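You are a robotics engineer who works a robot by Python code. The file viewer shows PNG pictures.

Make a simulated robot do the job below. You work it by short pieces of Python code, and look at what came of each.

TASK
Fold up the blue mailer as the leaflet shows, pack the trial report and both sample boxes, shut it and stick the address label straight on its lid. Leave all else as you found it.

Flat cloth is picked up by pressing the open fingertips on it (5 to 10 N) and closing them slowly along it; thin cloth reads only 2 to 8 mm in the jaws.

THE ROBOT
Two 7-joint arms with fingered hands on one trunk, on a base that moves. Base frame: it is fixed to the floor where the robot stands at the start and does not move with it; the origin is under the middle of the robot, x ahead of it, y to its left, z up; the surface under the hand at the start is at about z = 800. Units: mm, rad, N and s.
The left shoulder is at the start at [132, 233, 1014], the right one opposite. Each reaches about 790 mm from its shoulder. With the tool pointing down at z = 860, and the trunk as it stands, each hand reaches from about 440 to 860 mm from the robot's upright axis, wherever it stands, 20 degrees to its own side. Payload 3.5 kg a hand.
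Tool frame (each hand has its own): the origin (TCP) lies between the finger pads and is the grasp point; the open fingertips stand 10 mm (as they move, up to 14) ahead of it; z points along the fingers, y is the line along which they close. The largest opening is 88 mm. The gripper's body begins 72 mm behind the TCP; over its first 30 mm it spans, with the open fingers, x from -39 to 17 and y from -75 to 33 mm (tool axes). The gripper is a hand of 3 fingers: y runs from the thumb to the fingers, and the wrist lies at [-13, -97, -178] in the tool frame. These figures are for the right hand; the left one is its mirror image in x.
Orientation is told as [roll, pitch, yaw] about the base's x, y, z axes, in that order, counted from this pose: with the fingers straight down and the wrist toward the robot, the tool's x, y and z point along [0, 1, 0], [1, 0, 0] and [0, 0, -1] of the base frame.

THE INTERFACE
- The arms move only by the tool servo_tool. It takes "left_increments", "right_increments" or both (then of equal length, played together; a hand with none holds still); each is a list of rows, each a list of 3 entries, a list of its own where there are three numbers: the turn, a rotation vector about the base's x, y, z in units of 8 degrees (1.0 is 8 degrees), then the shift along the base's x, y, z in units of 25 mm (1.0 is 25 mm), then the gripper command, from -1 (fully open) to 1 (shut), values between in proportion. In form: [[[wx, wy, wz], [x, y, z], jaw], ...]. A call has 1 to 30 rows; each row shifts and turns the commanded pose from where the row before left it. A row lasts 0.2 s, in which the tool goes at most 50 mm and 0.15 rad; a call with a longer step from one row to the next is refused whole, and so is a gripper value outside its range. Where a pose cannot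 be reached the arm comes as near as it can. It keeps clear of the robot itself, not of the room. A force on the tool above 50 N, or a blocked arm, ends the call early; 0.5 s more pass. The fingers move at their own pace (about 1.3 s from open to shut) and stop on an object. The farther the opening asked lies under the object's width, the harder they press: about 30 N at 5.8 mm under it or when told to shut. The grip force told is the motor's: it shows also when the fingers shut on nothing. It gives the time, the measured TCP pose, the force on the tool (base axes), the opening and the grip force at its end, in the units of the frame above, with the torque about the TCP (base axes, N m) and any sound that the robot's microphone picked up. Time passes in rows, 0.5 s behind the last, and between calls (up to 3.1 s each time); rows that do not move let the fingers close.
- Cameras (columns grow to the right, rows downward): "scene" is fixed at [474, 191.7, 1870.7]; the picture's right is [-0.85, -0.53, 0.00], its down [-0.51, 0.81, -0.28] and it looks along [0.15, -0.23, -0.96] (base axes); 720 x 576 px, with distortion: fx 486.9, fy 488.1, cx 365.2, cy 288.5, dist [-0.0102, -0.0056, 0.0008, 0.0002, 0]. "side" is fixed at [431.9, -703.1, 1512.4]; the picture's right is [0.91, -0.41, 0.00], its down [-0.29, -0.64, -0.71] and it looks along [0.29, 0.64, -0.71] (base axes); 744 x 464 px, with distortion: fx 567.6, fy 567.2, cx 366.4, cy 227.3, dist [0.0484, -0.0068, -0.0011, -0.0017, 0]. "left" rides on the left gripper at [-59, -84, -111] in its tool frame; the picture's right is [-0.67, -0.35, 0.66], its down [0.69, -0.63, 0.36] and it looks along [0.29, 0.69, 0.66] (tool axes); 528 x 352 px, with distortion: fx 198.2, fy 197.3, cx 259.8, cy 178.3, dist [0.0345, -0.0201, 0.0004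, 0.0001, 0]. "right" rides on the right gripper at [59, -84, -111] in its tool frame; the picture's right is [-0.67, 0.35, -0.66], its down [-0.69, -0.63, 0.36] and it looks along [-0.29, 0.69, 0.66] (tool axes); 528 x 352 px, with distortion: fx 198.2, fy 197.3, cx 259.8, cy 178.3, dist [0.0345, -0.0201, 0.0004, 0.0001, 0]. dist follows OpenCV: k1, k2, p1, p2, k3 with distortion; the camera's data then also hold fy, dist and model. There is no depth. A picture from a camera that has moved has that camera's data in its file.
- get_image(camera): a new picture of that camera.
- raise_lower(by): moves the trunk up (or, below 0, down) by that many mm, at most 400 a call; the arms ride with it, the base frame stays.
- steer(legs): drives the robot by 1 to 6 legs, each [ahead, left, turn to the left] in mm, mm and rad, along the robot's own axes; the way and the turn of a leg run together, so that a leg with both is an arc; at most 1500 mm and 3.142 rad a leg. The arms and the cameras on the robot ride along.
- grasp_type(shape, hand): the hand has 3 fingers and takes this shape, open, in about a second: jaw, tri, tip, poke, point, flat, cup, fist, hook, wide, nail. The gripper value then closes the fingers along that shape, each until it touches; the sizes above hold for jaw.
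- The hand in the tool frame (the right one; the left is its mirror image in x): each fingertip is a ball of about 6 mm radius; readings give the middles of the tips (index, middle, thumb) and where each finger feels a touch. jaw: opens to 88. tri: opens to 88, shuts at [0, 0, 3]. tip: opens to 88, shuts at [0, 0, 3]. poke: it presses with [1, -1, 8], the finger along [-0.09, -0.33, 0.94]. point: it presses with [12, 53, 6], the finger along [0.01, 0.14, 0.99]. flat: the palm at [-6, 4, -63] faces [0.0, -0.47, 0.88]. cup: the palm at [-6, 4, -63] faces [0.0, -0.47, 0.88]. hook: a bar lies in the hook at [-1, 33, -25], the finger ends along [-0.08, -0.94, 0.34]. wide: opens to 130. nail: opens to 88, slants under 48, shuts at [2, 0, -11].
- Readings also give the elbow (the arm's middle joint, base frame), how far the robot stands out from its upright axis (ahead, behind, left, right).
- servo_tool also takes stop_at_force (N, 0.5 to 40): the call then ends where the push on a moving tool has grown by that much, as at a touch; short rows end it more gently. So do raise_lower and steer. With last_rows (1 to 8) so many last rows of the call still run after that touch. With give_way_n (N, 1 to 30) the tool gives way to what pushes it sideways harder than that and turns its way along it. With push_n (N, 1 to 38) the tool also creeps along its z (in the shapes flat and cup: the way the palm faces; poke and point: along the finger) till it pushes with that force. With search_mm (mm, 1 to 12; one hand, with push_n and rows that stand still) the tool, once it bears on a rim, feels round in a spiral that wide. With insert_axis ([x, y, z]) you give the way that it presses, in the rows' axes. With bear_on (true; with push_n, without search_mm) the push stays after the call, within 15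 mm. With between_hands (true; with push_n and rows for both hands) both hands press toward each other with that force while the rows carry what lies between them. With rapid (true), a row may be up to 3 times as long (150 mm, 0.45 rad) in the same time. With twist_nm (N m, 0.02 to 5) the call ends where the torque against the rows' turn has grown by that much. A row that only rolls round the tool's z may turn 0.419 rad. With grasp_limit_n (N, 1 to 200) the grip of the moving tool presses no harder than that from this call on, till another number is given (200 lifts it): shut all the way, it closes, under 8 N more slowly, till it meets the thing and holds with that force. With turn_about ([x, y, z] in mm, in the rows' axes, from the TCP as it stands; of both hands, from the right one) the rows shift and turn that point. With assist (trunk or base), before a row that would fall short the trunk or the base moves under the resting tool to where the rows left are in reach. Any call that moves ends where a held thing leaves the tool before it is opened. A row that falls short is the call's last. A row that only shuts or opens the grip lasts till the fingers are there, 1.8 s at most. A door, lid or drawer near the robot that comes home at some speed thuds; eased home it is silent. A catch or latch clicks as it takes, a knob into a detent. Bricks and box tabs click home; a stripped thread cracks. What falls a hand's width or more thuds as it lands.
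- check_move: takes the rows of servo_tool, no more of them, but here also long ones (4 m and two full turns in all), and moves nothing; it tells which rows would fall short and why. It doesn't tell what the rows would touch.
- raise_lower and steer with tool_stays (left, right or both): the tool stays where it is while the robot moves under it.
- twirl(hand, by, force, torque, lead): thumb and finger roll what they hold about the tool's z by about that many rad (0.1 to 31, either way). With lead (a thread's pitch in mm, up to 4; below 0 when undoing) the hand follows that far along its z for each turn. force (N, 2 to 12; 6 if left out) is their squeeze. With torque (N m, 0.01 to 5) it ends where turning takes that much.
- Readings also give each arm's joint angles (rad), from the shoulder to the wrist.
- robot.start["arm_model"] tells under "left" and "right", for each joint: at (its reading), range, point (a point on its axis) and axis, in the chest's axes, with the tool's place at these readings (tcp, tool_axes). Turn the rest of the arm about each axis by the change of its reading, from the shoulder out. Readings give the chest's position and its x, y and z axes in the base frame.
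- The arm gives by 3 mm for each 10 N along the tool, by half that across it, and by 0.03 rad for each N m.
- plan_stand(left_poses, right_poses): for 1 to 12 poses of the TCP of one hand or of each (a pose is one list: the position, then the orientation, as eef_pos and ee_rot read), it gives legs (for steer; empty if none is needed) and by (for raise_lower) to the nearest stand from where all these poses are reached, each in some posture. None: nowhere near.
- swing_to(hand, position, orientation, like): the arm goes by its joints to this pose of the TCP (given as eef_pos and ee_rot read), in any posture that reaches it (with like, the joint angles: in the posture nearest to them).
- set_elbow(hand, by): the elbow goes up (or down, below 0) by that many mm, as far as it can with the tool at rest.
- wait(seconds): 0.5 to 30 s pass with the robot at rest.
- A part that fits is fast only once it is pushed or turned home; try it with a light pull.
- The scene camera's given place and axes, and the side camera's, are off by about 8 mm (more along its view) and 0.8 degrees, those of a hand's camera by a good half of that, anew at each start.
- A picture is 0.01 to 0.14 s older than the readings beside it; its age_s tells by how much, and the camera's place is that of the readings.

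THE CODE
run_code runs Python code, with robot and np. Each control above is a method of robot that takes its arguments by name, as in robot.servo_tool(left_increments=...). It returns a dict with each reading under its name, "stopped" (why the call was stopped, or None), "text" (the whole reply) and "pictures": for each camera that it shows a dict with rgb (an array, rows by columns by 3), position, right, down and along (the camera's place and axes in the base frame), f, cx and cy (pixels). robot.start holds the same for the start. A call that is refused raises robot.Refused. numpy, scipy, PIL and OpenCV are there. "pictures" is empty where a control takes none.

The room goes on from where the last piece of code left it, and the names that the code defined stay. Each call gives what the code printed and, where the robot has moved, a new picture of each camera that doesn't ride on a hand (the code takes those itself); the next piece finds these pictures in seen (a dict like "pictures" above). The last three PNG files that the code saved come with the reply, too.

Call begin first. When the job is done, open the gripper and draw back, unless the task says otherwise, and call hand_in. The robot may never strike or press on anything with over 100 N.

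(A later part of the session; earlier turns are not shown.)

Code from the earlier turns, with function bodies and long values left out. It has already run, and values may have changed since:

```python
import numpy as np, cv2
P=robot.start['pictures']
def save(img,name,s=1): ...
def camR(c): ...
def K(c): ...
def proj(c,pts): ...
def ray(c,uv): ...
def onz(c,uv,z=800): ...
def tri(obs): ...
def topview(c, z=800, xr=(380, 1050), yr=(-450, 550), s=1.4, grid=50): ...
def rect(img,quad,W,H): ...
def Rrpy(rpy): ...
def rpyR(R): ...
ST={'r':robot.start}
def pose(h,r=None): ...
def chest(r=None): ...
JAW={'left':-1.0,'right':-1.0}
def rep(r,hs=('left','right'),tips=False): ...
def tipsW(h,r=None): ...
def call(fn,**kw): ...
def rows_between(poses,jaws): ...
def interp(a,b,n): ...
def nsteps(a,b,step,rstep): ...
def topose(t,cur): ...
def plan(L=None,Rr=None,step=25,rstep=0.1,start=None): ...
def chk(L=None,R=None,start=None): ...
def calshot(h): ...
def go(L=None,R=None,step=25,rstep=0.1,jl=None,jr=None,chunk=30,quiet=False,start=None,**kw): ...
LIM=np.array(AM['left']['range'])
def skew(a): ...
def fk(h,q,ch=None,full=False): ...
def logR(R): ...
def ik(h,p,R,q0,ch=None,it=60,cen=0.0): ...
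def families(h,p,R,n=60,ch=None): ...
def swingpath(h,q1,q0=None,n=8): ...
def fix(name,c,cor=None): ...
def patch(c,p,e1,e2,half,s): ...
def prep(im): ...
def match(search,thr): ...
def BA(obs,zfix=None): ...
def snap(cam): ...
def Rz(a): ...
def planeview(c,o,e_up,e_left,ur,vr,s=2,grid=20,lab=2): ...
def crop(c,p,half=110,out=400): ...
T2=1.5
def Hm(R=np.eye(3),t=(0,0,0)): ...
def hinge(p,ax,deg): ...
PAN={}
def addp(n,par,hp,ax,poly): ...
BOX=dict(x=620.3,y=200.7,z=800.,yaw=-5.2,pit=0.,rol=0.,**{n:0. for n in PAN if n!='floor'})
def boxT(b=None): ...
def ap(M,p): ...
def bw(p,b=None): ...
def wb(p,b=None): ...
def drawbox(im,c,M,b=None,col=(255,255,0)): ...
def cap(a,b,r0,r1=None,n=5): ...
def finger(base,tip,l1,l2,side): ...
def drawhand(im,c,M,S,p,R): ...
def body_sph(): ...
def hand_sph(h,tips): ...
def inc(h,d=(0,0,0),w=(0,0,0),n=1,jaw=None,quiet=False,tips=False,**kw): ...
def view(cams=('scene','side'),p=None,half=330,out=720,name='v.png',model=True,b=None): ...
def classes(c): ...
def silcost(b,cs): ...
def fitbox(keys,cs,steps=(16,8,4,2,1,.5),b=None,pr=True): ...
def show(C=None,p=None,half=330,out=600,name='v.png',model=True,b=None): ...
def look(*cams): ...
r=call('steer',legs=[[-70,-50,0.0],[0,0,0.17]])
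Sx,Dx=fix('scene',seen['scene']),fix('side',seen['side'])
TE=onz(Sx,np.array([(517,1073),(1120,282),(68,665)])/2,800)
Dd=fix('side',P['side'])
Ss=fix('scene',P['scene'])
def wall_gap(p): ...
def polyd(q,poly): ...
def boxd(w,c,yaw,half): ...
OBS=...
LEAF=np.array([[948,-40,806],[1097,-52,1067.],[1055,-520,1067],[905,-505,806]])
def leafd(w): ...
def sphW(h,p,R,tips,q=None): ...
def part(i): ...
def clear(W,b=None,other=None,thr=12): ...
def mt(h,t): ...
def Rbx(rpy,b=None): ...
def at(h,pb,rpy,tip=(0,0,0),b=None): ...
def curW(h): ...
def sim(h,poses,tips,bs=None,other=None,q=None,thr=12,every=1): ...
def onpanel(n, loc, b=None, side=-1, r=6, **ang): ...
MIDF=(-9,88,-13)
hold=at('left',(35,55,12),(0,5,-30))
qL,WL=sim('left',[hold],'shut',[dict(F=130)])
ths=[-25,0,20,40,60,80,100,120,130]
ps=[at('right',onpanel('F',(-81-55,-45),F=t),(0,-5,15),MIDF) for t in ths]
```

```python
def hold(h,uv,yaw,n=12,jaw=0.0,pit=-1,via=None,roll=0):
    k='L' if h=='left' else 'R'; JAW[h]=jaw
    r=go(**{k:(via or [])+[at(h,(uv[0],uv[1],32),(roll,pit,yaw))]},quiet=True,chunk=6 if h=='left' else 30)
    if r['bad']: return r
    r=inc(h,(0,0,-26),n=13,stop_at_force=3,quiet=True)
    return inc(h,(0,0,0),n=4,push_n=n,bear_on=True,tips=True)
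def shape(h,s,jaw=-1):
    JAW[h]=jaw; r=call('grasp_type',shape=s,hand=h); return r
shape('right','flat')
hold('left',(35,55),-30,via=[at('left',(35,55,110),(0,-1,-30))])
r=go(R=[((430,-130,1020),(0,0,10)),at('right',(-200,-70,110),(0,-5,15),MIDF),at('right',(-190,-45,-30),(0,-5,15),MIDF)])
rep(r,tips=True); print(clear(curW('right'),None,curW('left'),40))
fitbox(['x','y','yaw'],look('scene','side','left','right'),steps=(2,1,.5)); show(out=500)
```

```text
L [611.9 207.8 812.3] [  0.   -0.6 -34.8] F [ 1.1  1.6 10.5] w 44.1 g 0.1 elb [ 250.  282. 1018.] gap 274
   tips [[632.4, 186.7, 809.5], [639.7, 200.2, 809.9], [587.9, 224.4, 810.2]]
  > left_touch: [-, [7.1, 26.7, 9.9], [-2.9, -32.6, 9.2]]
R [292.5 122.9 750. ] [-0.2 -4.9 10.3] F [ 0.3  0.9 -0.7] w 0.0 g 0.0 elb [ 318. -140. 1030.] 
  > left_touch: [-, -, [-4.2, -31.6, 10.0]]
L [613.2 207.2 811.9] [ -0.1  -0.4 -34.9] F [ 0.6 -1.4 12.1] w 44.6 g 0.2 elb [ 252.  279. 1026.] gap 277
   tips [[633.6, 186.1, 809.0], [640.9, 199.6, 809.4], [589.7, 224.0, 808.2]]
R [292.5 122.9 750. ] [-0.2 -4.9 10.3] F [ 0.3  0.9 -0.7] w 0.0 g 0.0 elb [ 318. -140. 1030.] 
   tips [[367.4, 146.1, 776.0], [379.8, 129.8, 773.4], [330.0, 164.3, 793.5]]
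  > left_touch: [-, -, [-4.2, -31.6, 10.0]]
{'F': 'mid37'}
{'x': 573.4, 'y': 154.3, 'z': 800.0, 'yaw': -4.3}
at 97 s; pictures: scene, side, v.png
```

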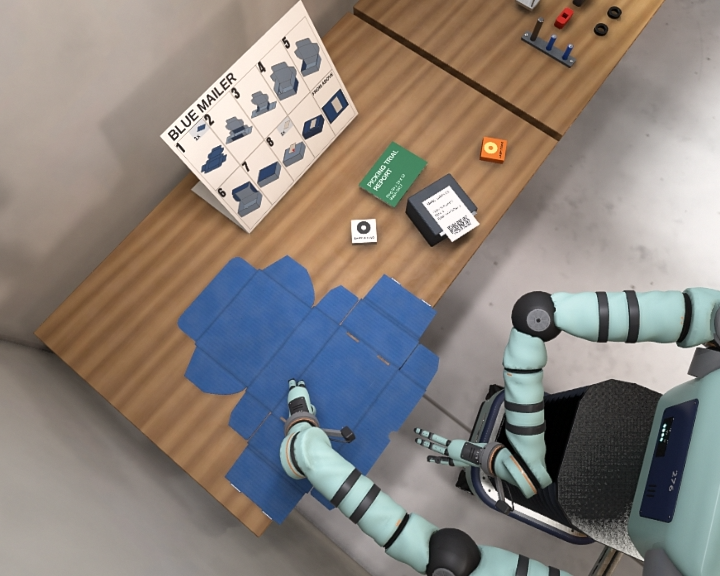

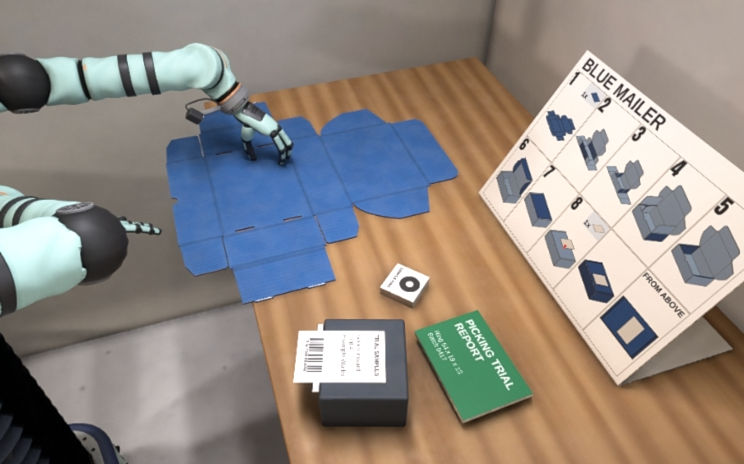

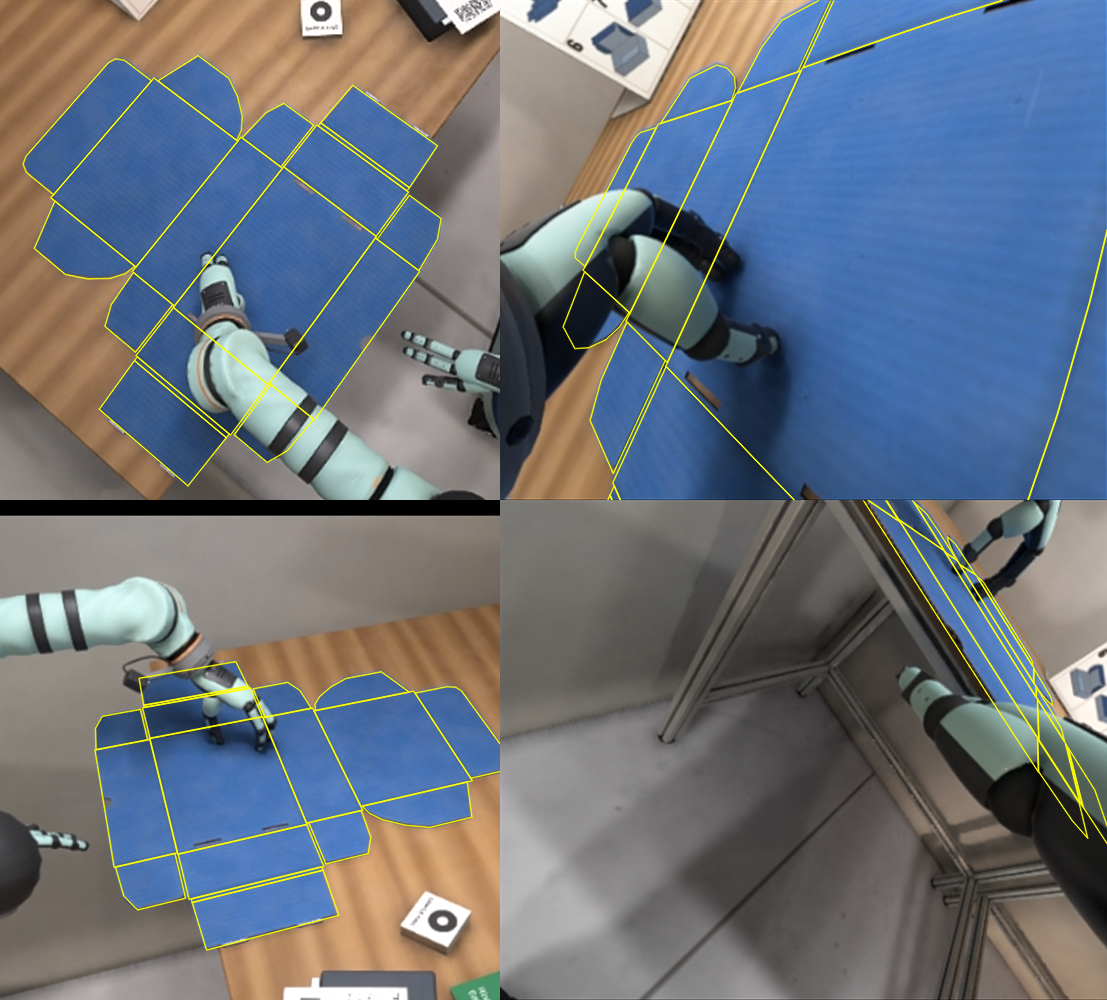

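```python
def brief(r,h):
    t=[l for l in r['text'].split('\n') if l.startswith(h+'_touch')]
    return 'F %s %s'%(np.round(np.array(r[h+'_force'])@Rz(BOX['yaw']),1),t[0][len(h)+7:] if t else '')
fp=lambda t,rho=55: at('right',onpanel('F',(-81-rho,-45),F=t),(0,-5,15),MIDF)
for ts in [(-25,),(-10,5,20),(35,50),(65,80),(90,)]:
    r=go(R=[fp(t) for t in ts],step=8,quiet=True); print(ts,brief(r,'right'),'| L',brief(r,'left'))
    if r['bad']: break
fitbox(['F'],look('scene','side','left'),b=dict(BOX,F=90))
go(R=at('right',(-165,-45,60),(0,-5,15),MIDF),step=8)
BOX['F']=70; fitbox(['F','eFl','eFr','x','y','yaw'],look('scene','side','left')); show(out=500)
```

```text
(-25,) F [ 0.1  0.2 -1.2]  [-, [-10.4, 63.6, -49.8], -] | L F [-0.  -0.9 11.7]  [[-7.8, 30.2, 9.9], [6.9, 27.9, 10.3], [-3.6, -31.8, 9.3]]
(-10, 5, 20) F [-0.9 -0.9 -4.6]  [-, [-9.8, 77.2, -35.8], -] | L F [ 1.2 -0.9 12.3]  [-, -, [-3.1, -31.9, 8.8]]
(35, 50) F [-2.6 -0.3 -5. ]  [-, [-12.5, 88.4, -18.2], -] | L F [ 1.9 -1.4 14.5]  [-, -, [-4.3, -30.6, 10.0]]
(65, 80) F [-2.1 -0.5 -2.4]  [-, [-12.1, 96.7, -17.9], -] | L F [2.1 0.6 9.4]  [[-8.0, 30.1, 10.6], [6.5, 28.3, 9.8], [-2.9, -36.3, 9.1]]
R [389.7 111.3 834. ] [ 0.  -5.6 10.7] F [-2.3  0.7 -0.9] w 0.0 g 0.1 elb [ 345. -190. 1094.] 
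STOPPED: stopped in row 2 (left hand): the held thing left the tool; the commanded pose is now the measured one
  > left_touch: [-, [8.3, 29.6, 9.6], [-3.1, -29.2, 9.6]]
  > right_touch: [-, [-12.9, 97.0, -17.9], -]
(90,) F [-2.3  0.5 -0.9]  [-, [-12.9, 97.0, -17.9], -] | L F [ 3.7 -1.5 12.8]  [-, [8.3, 29.6, 9.6], [-3.1, -29.2, 9.6]]
{'x': 573.4, 'y': 154.3, 'z': 800.0, 'yaw': -4.3, 'F': 72.5}
R [320.9 114.2 840.1] [-0.1 -5.1 10.8] F [-0.3 -0.7 -0.2] w 0.0 g 0.1 elb [ 340. -161. 1101.] 
  > left_touch: [-, -, [-3.2, -33.8, 9.7]]
{'x': 604.4, 'y': 145.3, 'z': 800.0, 'yaw': 6.9, 'F': 16.0, 'eFl': 80.0, 'eFr': 13.5}
at 109 s; pictures: scene, side, v.png
```

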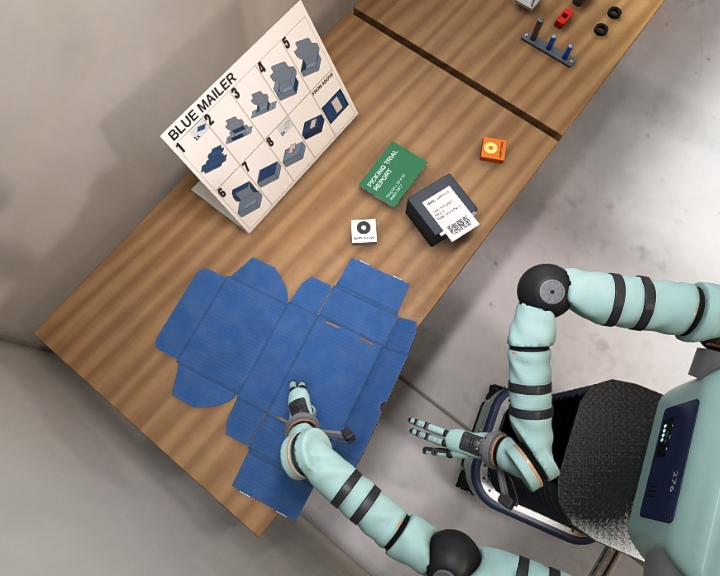

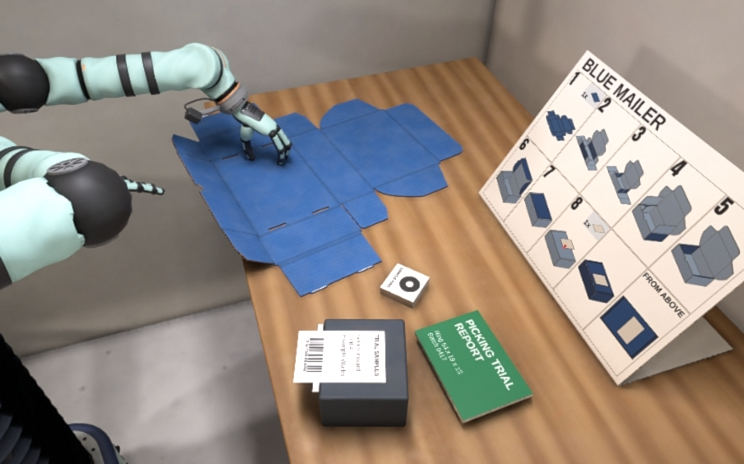

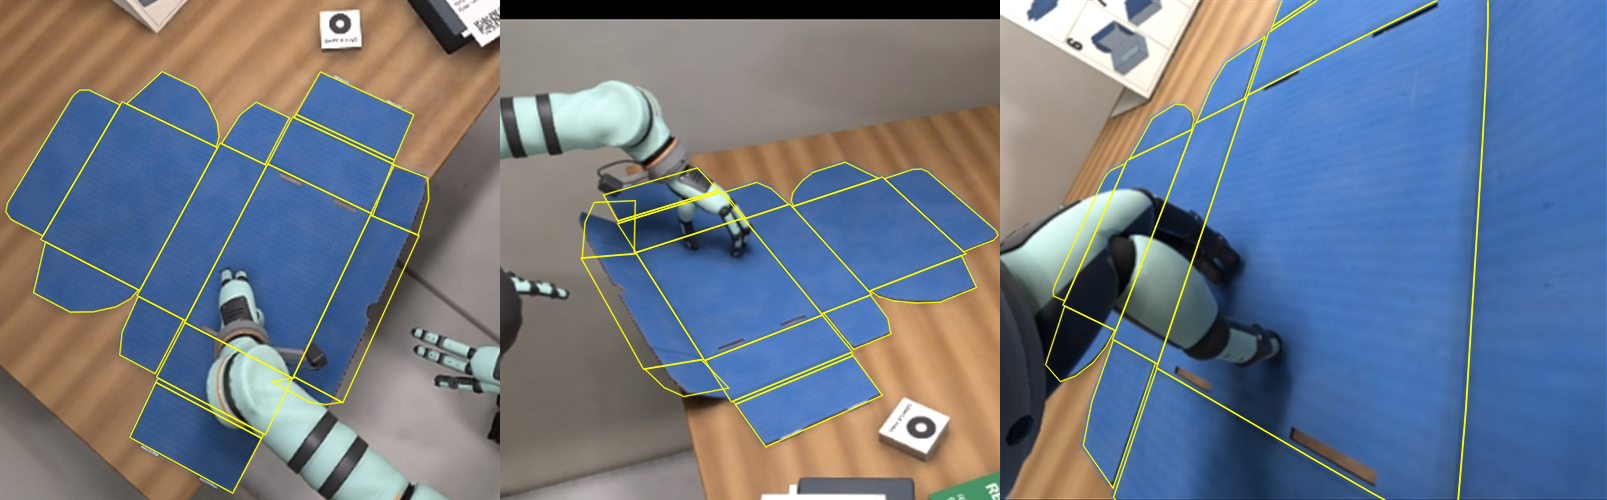

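```python
BOX.update(F=45,eFl=0,eFr=0); fitbox(['F','x','y','yaw'],ST['C'],steps=(8,4,2,1,.5)); show(out=500); rep(ST['r'],tips=True); print(wb(tipsW('left')).round(1))
```

```text
{'x': 604.9, 'y': 145.3, 'z': 800.0, 'yaw': 6.9, 'F': 22.0}
L [611.  208.3 812.9] [ -0.2  -0.3 -34.8] F [-4.7  1.3 13.7] w 44.7 g 0.1 elb [ 249.  283. 1022.] gap 274
   tips [[630.8, 187.7, 810.4], [638.4, 200.2, 810.3], [586.9, 225.5, 809.7]]
R [320.9 114.2 840.1] [-0.1 -5.1 10.8] F [-0.3 -0.7 -0.2] w 0.0 g 0.1 elb [ 340. -161. 1101.] 
   tips [[395.5, 138.1, 866.3], [407.9, 121.4, 864.6], [357.9, 155.9, 883.7]]
  > left_touch: [-, -, [-3.2, -33.8, 9.7]]
[[30.8 39.  10.4]
 [39.8 50.5 10.3]
 [-8.2 81.8  9.7]]
at 109 s; pictures: v.png
```

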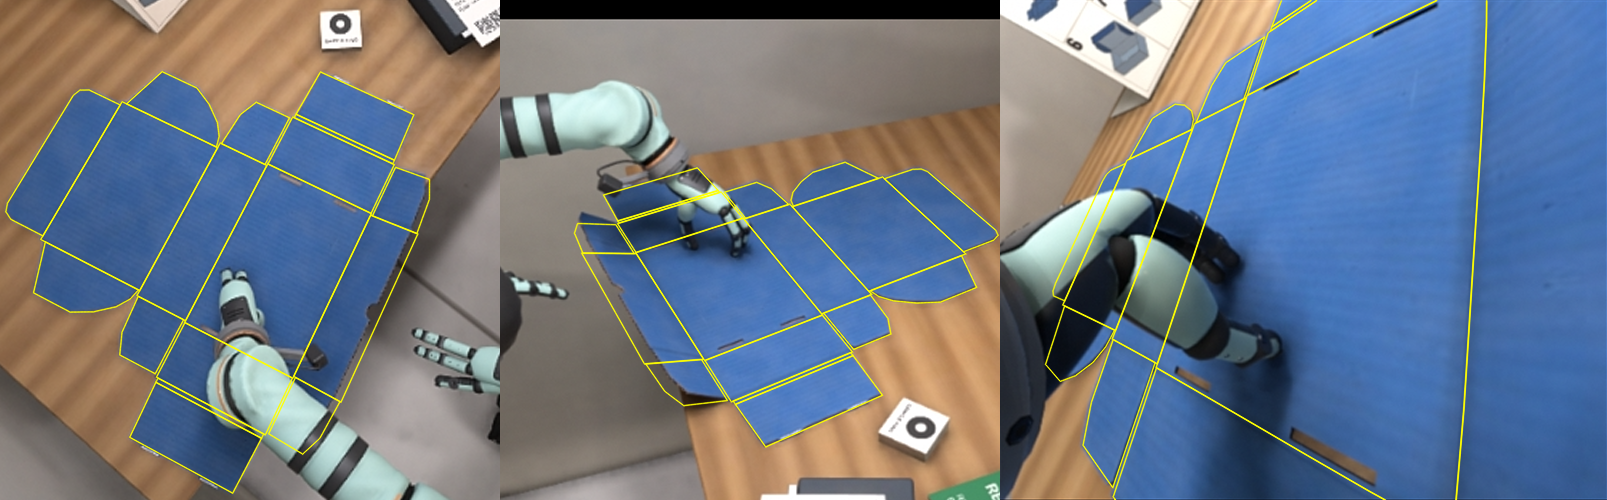

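```python
BOX['F']=33
for yw in(-50,-65,-80):
    qL,WL=sim('left',[at('left',(5,10,12),(0,-1,yw))],'open',[dict(F=130)])
ths=[20,60,100,130]
ps=[at('right',onpanel('F',(-81-60,-10),F=t),(0,-5,8),MIDF) for t in ths]
sim('right',ps,'flat',[dict(F=max(t,0)) for t in ths],WL,thr=25);
```

```text
0 [609. 156. 812.]  j4:0.50 elb [ 259.  256. 1018.] {'floor': 'mid1', 'F': 'thumb-1', 'table': 'mid4'}
0 [609. 156. 812.] IKFAIL j4:0.00 elb [ 263.  243. 1022.] {'floor': 'mid1', 'F': 'thumb7', 'table': 'mid4'}
0 [609. 156. 812.] IKFAIL j4:0.00 elb [ 263.  240. 1021.] {'floor': 'mid1', 'table': 'mid4'}
0 [381. 105. 794.]  j7:0.63 elb [ 347. -199. 1056.] {'F': 'mid-7'}
1 [404. 108. 829.]  j7:0.72 elb [ 351. -204. 1079.] {'F': 'mid0'}
2 [443. 112. 841.]  j2:0.80 elb [ 353. -206. 1085.] {'F': 'mid0'}
3 [472. 116. 832.]  j2:0.77 elb [ 351. -201. 1077.] {'F': 'mid0'}
at 109 s; pictures: none, as the robot has not moved
```

```python
inc('left',(0,0,60),n=4,quiet=True); inc('right',(0,-20,60),n=4,quiet=True)
r=call('steer',legs=[[60,0,0.0]]); rep(r); print(r['robot x, y, heading'],r['stands out'],r['chest position'])
qL,WL=sim('left',[at('left',(5,10,12),(0,-1,-65))],'open',[dict(F=130)])
ps=[at('right',onpanel('F',(-81-60,-10),F=t),(0,-5,8),MIDF) for t in ths]
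sim('right',[at('right',(-185,-10,10),(0,-5,8),MIDF)]+ps,'flat',[dict(F=33)]+[dict(F=max(t,0)) for t in ths],WL,thr=25);
```

```text
L [672.4 218.3 867.2] [ -0.2  -0.9 -34.8] F [-0.2  0.2 -0.3] w 44.0 g 0.1 elb [ 309.  310. 1035.] gap 243
R [378.1 104.9 898.4] [ 0.  -5.2 10.8] F [0.7 0.3 0.1] w 0.0 g 0.0 elb [ 406. -169. 1150.] 
[-12.4, -38.5, 0.169] [769.0, 255.0, 369.0, 299.0] [20.6, -34.2, 1109.2]
0 [609. 156. 812.]  j2:0.90 elb [289. 323. 977.] {'floor': 'mid1', 'F': 'thumb7', 'table': 'mid4'}
0 [337.  99. 789.]  j7:0.18 elb [ 400. -160. 1039.] {}
1 [381. 105. 794.]  j7:0.39 elb [ 406. -180. 1042.] {'F': 'mid-7'}
2 [404. 108. 829.]  j7:0.47 elb [ 413. -188. 1066.] {'F': 'mid0'}
3 [443. 112. 841.]  j7:0.63 elb [ 416. -198. 1073.] {'F': 'mid0'}
4 [472. 116. 832.]  j7:0.75 elb [ 416. -201. 1066.] {'F': 'mid0'}
at 114 s; pictures: scene, side
```

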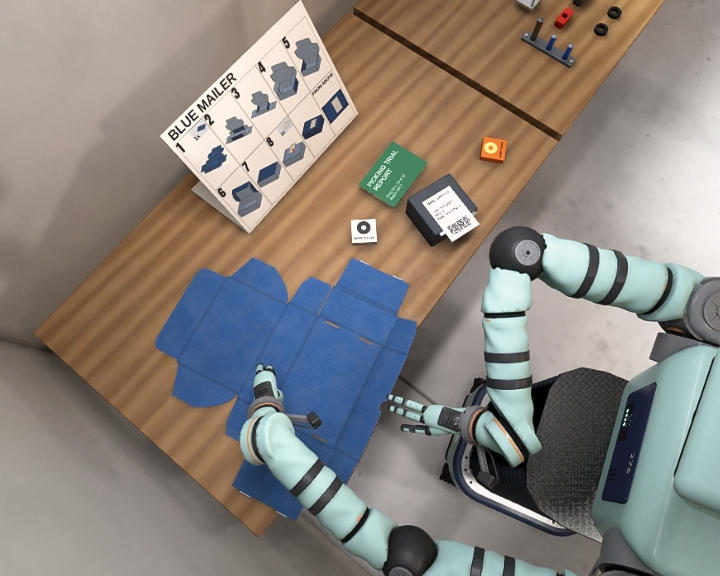

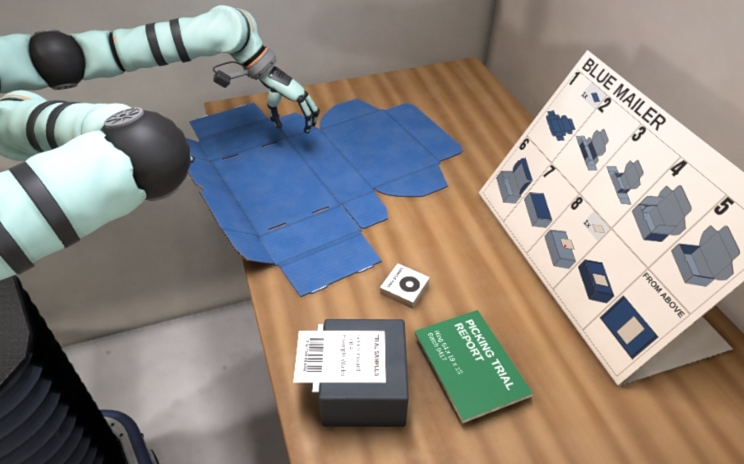

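```python
hold('left',(8,5),-65,n=24,jaw=-0.9,via=[at('left',(8,5,70),(0,-1,-65))])
r=go(R=[at('right',(-185,-10,100),(0,-5,15),MIDF),at('right',(-180,-10,15),(0,-5,15),MIDF)])
fp=lambda t,rho=60: at('right',onpanel('F',(-81-rho,-10),F=t),(0,-5,15),MIDF)
if not r['bad']:
  for ts in [(15,),(35,50),(65,80),(90,100)]:
    r=go(R=[fp(t) for t in ts],step=8,quiet=True); print(ts,brief(r,'right'),'| L',brief(r,'left'))
    if r['bad']: break
BOX['F']=100; fitbox(['F','x','y','yaw'],look('scene','side','left'),steps=(4,2,1,.5)); show(out=500)
```

```text
L [613.1 147.2 809.8] [  0.4  -2.1 -57.8] F [-0.4  2.7 24.5] w 82.9 g 0.0 elb [287. 306. 981.] gap 249
   tips [[634.7, 104.6, 808.9], [646.4, 112.2, 810.0], [587.2, 188.6, 806.5]]
  > left_touch: [-, [8.3, 48.7, 8.9], [-0.3, -48.7, 5.5]]
R [344.9  90.5 794.9] [-0.3 -4.9 21.8] F [-0.4 -0.1 -0.2] w 0.0 g 0.1 elb [ 404. -185. 1066.] 
  > left_touch: [-, [7.4, 48.2, 8.6], [0.4, -51.8, 5.1]]
(15,) F [ 0.3 -0.1 -0.4]  | L F [-1.2  3.3 23.6]  [-, [7.3, 48.7, 9.2], [0.3, -51.6, 5.0]]
(35, 50) F [-1.9 -0.8 -1.7]  [-, [-11.3, 91.0, -19.8], -] | L F [-2.5  4.8 22.9]  [-, [7.7, 50.1, 10.1], [0.0, -52.5, 3.8]]
(65, 80) F [-3.4 -0.4 -2.7]  [-, [-12.1, 93.6, -13.1], -] | L F [-3.   5.7 23.4]  [-, [6.7, 50.2, 9.6], [-0.2, -53.2, 4.0]]
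(90, 100) F [-4.6  0.4 -2.5]  [-, [-12.0, 98.4, -18.9], -] | L F [-2.   5.1 23.2]  [-, [6.2, 49.8, 9.2], [0.4, -53.1, 4.3]]
{'x': 605.9, 'y': 145.3, 'z': 800.0, 'yaw': 6.9, 'F': 100.0}
at 129 s; pictures: scene, side, v.png
```

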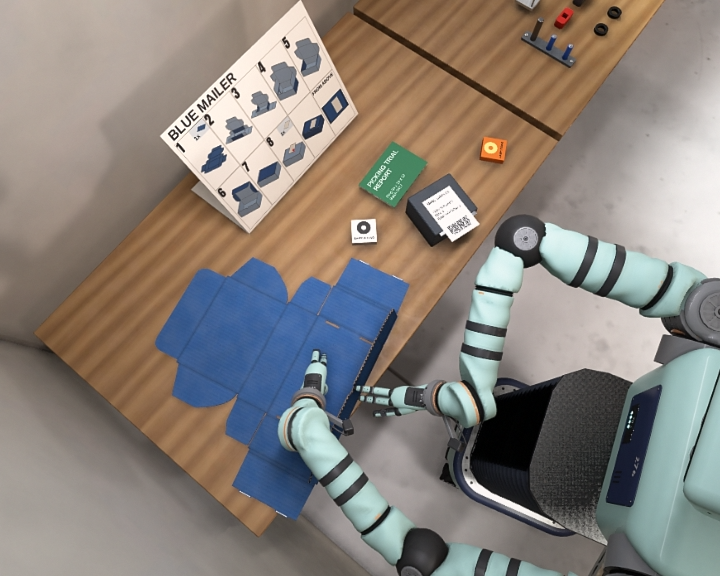

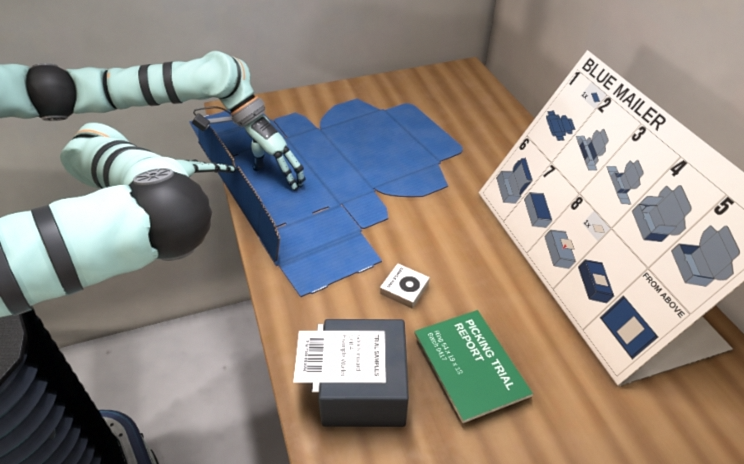

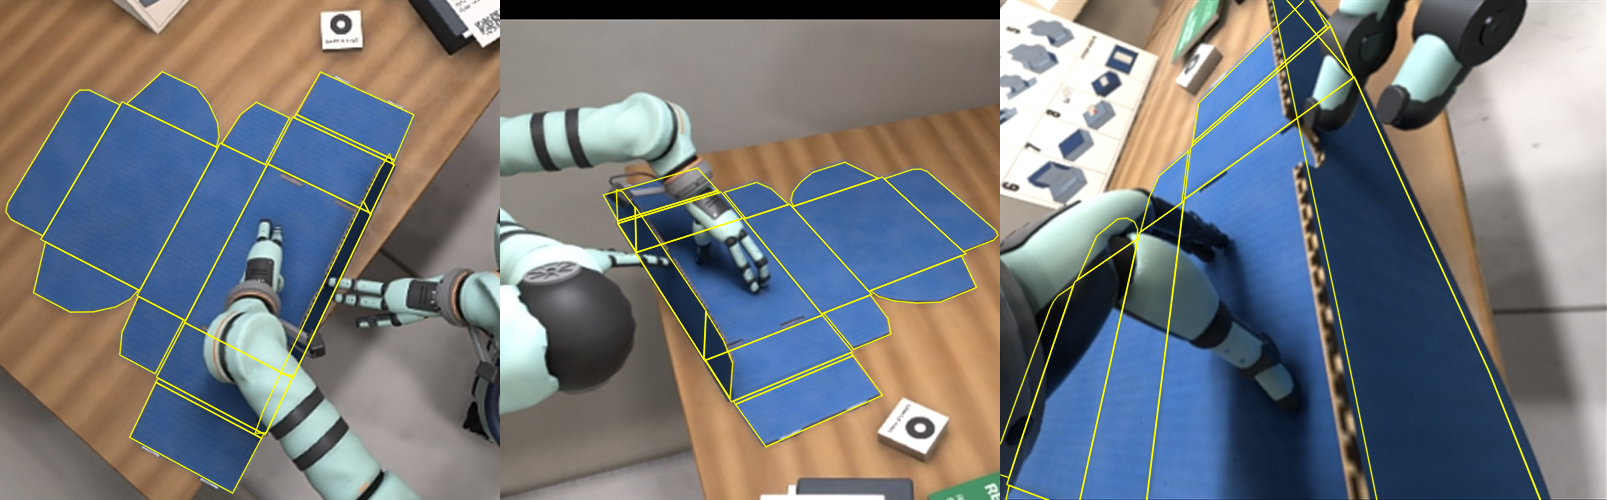

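```python
for t in (90,80,70,60,50):
    r=go(R=fp(t,58),step=8,quiet=True); print(t,brief(r,'right'))
BOX['F']=70; fitbox(['F'],look('scene','side','left'),steps=(4,2,1,.5)); show(out=500)
```

```text
90 F [-2.3  1.2  1. ]  [-, [-12.7, 99.0, -20.3], -]
80 F [-2.   0.7  0.5]  [-, [-12.6, 93.6, -14.1], -]
70 F [-0.1 -0.2  0. ]  [-, [-13.0, 95.3, -16.0], -]
60 F [-0.9  0.6 -0.2] 
50 F [-0.2 -0.3 -0.3] 
{'x': 605.9, 'y': 145.3, 'z': 800.0, 'yaw': 6.9, 'F': 66.5}
at 133 s; pictures: scene, side, v.png
```

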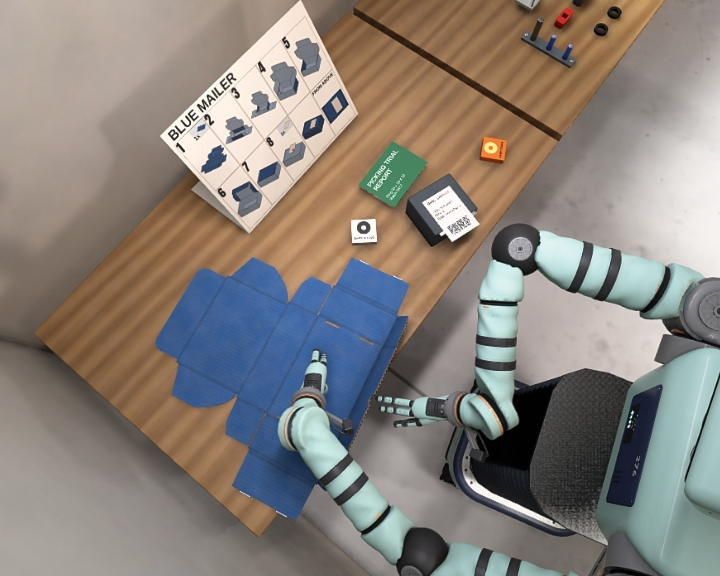

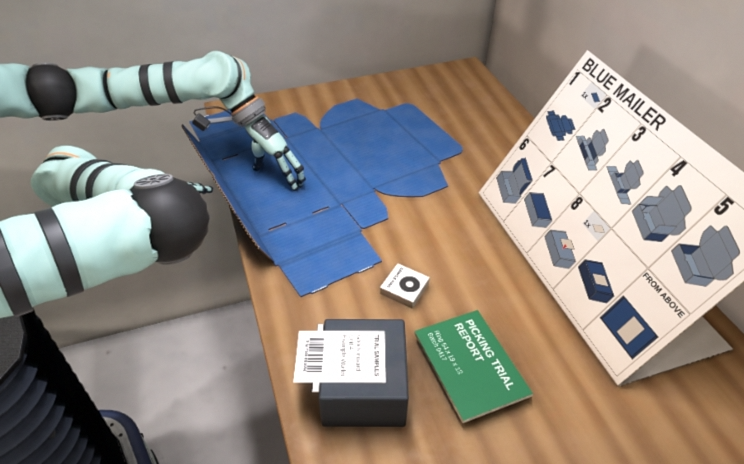

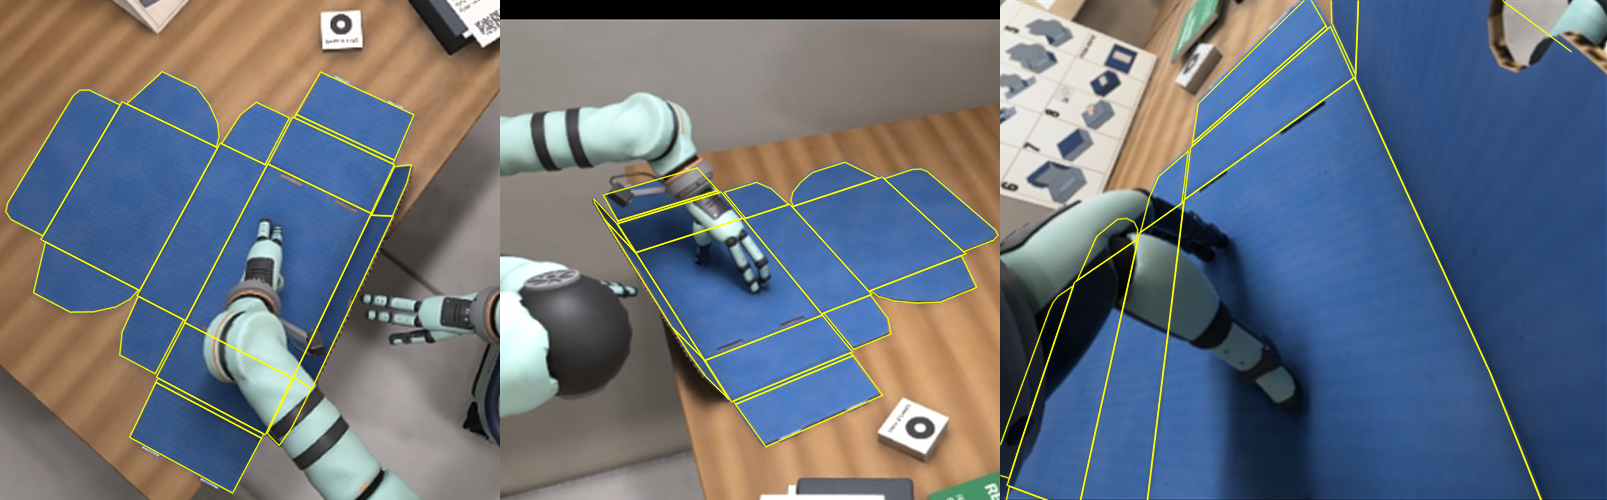

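```python
fp=lambda t,rho=56: at('right',onpanel('F',(-81-rho,-25),F=t),(0,-5,15),MIDF)
print(clear(curW('left'),dict(BOX,F=130)))
for ts in [(55,70,85,100),(110,120),(128,)]:
    r=go(R=[fp(t) for t in ts],step=8,quiet=True); print(ts,brief(r,'right'),'| L',brief(r,'left'))
    if r['bad']: break
BOX['F']=128; fitbox(['F'],look('scene','side','left'),steps=(4,2,1,.5)); show(out=500,name='a.png')
r=go(R=[fp(t) for t in (115,100,85,70)],step=8,quiet=True);print(brief(r,'right'))
BOX['F']=90; fitbox(['F'],look('scene','side','left'),steps=(4,2,1,.5)); show(out=500)
```

```text
{'floor': 'thumb-1', 'F': 'thumb7', 'table': 'thumb2'}
(55, 70, 85, 100) F [-3.1 -0.  -0.4]  [-, [-12.2, 95.6, -16.0], -] | L F [-3.7  5.5 23.3]  [-, [7.5, 49.9, 9.8], [0.6, -54.2, 3.9]]
(110, 120) F [-4.6  0.7 -0.7]  [-, [-12.3, 94.3, -14.1], -] | L F [-1.9  4.6 23.6]  [-, [6.7, 49.6, 8.6], [1.3, -53.8, 4.2]]
(128,) F [-5.3  0.8  0.2]  [-, [-12.4, 94.6, -15.1], -] | L F [-2.3  4.7 23.9]  [-, [7.1, 50.8, 8.4], [-0.1, -53.4, 3.4]]
{'x': 605.9, 'y': 145.3, 'z': 800.0, 'yaw': 6.9, 'F': 124.0}
F [ 0.6 -0.4 -0.4] 
{'x': 605.9, 'y': 145.3, 'z': 800.0, 'yaw': 6.9, 'F': 85.5}
at 140 s; pictures: scene, side, a.png, v.png
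```

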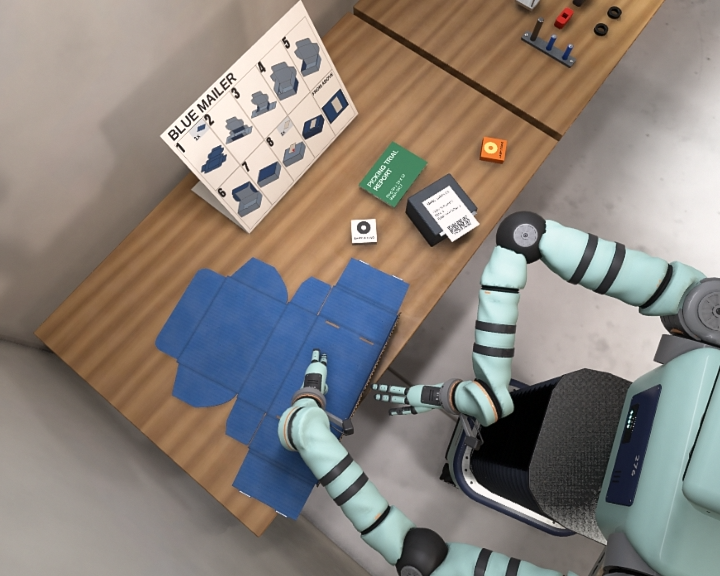

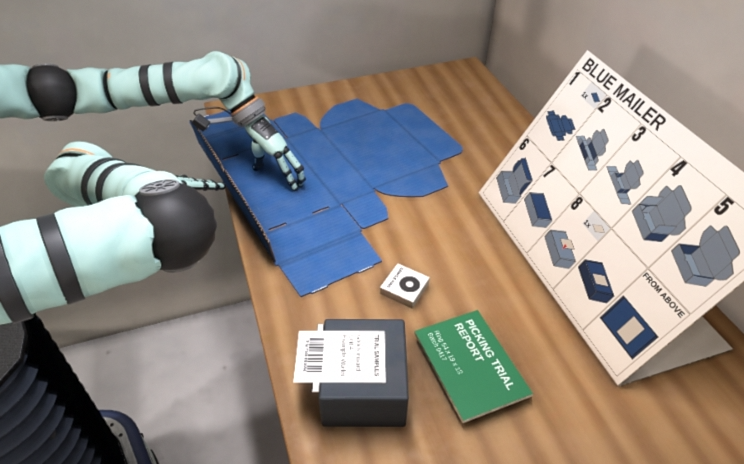

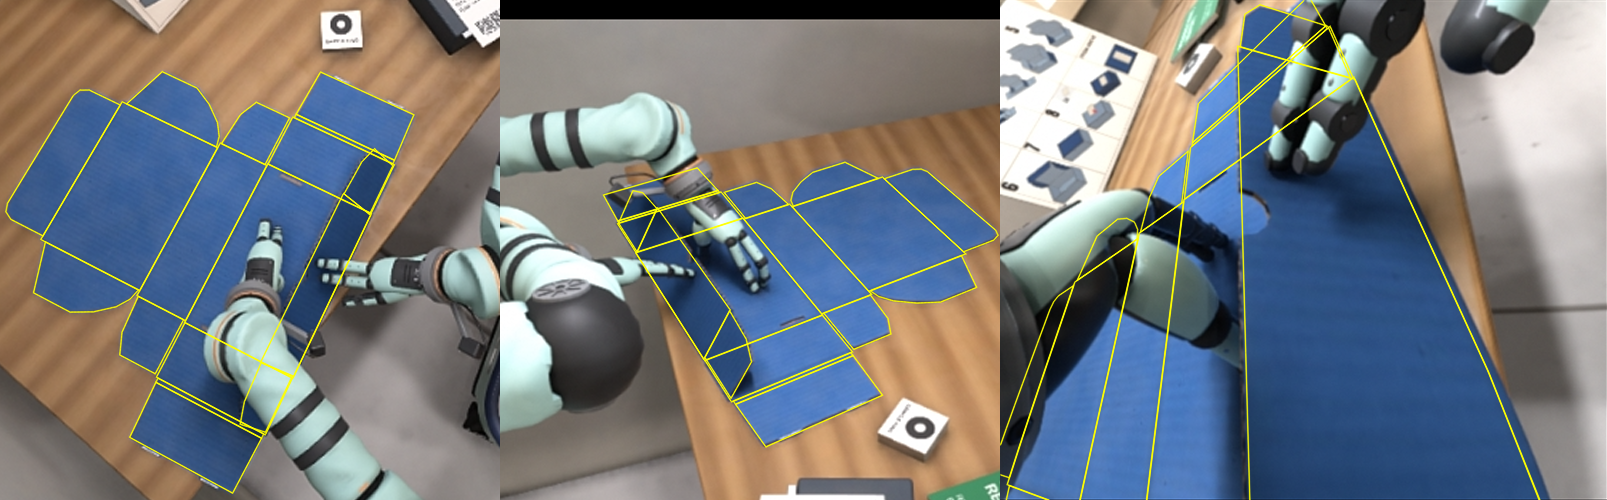

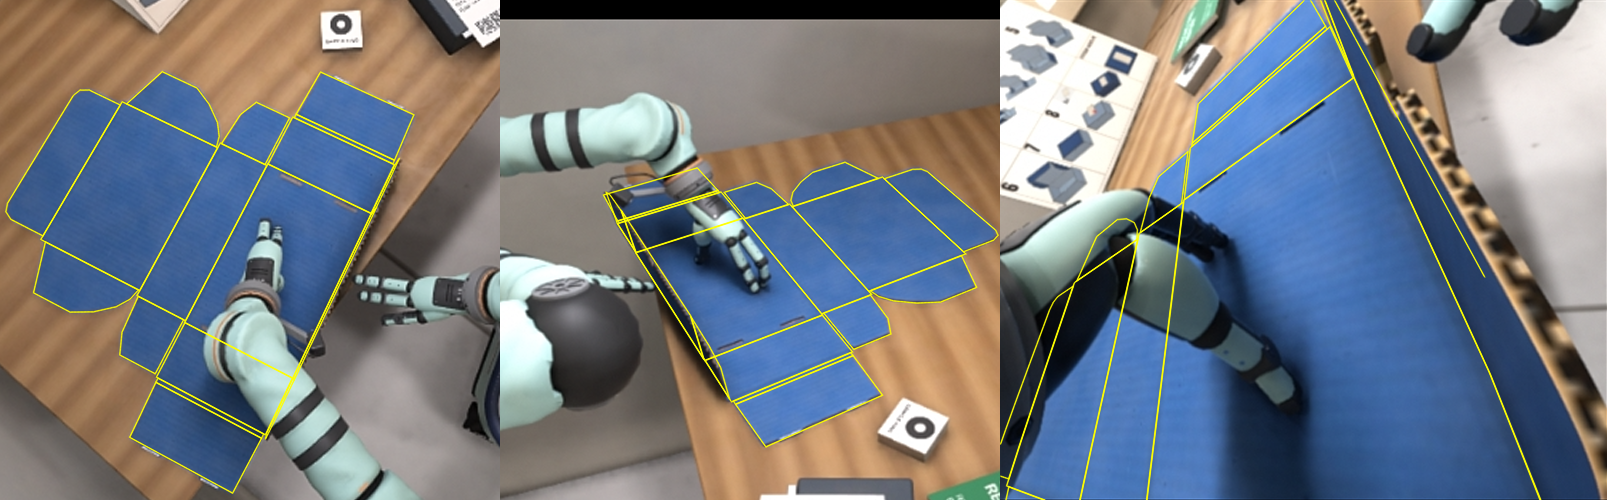

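```python
r=go(R=[fp(t) for t in (85,100,115,125,134)],step=8,quiet=True);print(brief(r,'right'))
call('wait',seconds=2)
r=go(R=[fp(t) for t in (120,105,90,70)],step=8,quiet=True);print(brief(r,'right'))
go(R=[at('right',(-170,-60,110),(0,-5,15),MIDF),((420,-180,980),(0,0,20))],quiet=True)
inc('left',(0,0,25),n=3,quiet=True)
BOX['F']=90; fitbox(['F','x','y','yaw'],look('scene','side','left'),steps=(4,2,1,.5)); show(out=500)
WP=[(605,145,7),(565,190,3),(560,200,-25),(560,230,-45),(565,235,-70),(600,235,-85),(625,225,-95)]
bs=[dict(x=a,y=b,yaw=c) for a,b,c in WP]
for roll in (0,25):
    sim('left',[at('left',(-81,-45,58),(roll,0,0),b=dict(BOX,**b)) for b in bs],'shut',bs,thr=5)
```

```text
F [-5.4  0.9  1.2]  [-, [-11.9, 95.5, -13.6], -]
F [-0.1  0.3 -0.4] 
R [391.4 -68.9 937.1] [ 0.  -2.6 20.9] F [ 0.3  0.5 -1. ] w 0.0 g 0.1 elb [ 346. -342.  938.] 
  > left_touch: [-, [7.4, 49.7, 8.6], [1.7, -54.1, 3.1]]
  > right hand out of reach, approached as far as the arm can: row 10 (row 10: joint 4, 6 at its end (1 is at the shoulder); short by 25.0 mm and 0.0 rad)
{'x': 606.4, 'y': 146.3, 'z': 800.0, 'yaw': 6.9, 'F': 94.0}
0 [530.  90. 858.]  j4:0.75 elb [274. 316. 952.] {'F': 'idx-7'}
1 [486. 141. 858.]  j4:0.51 elb [234. 373. 946.] {'F': 'idx-7'}
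2 [468. 193. 858.]  j4:0.49 elb [181. 438. 970.] {'F': 'idx-7'}
3 [471. 255. 858.]  j4:0.68 elb [158. 462. 993.] {'F': 'idx-7'}
4 [495. 296. 858.]  j5:0.69 elb [ 194.  446. 1002.] {'F': 'idx-7'}
5 [548. 312. 858.]  j5:0.53 elb [ 266.  390. 1025.] {'F': 'idx-7'}
6 [587. 310. 858.] IKFAIL j4:0.04 elb [ 316.  304. 1033.] {'F': 'idx-7'}
0 [530.  90. 858.]  j6:0.40 elb [291. 248. 947.] {'F': 'mid-7'}
1 [486. 141. 858.]  j6:0.31 elb [259. 306. 925.] {'F': 'mid-7'}
2 [468. 193. 858.]  j4:0.36 elb [209. 420. 974.] {'F': 'mid-7'}
3 [471. 255. 858.]  j4:0.40 elb [ 149.  477. 1022.] {'F': 'mid-7'}
4 [495. 296. 858.]  j4:0.70 elb [ 144.  487. 1055.] {'F': 'mid-7', 'wall': 'arm2'}
5 [548. 312. 858.]  j5:0.66 elb [ 195.  458. 1038.] {'F': 'mid-7'}
6 [587. 310. 858.]  j5:0.50 elb [ 245.  417. 1035.] {'F': 'mid-7'}
at 151 s; pictures: scene, side, v.png
```

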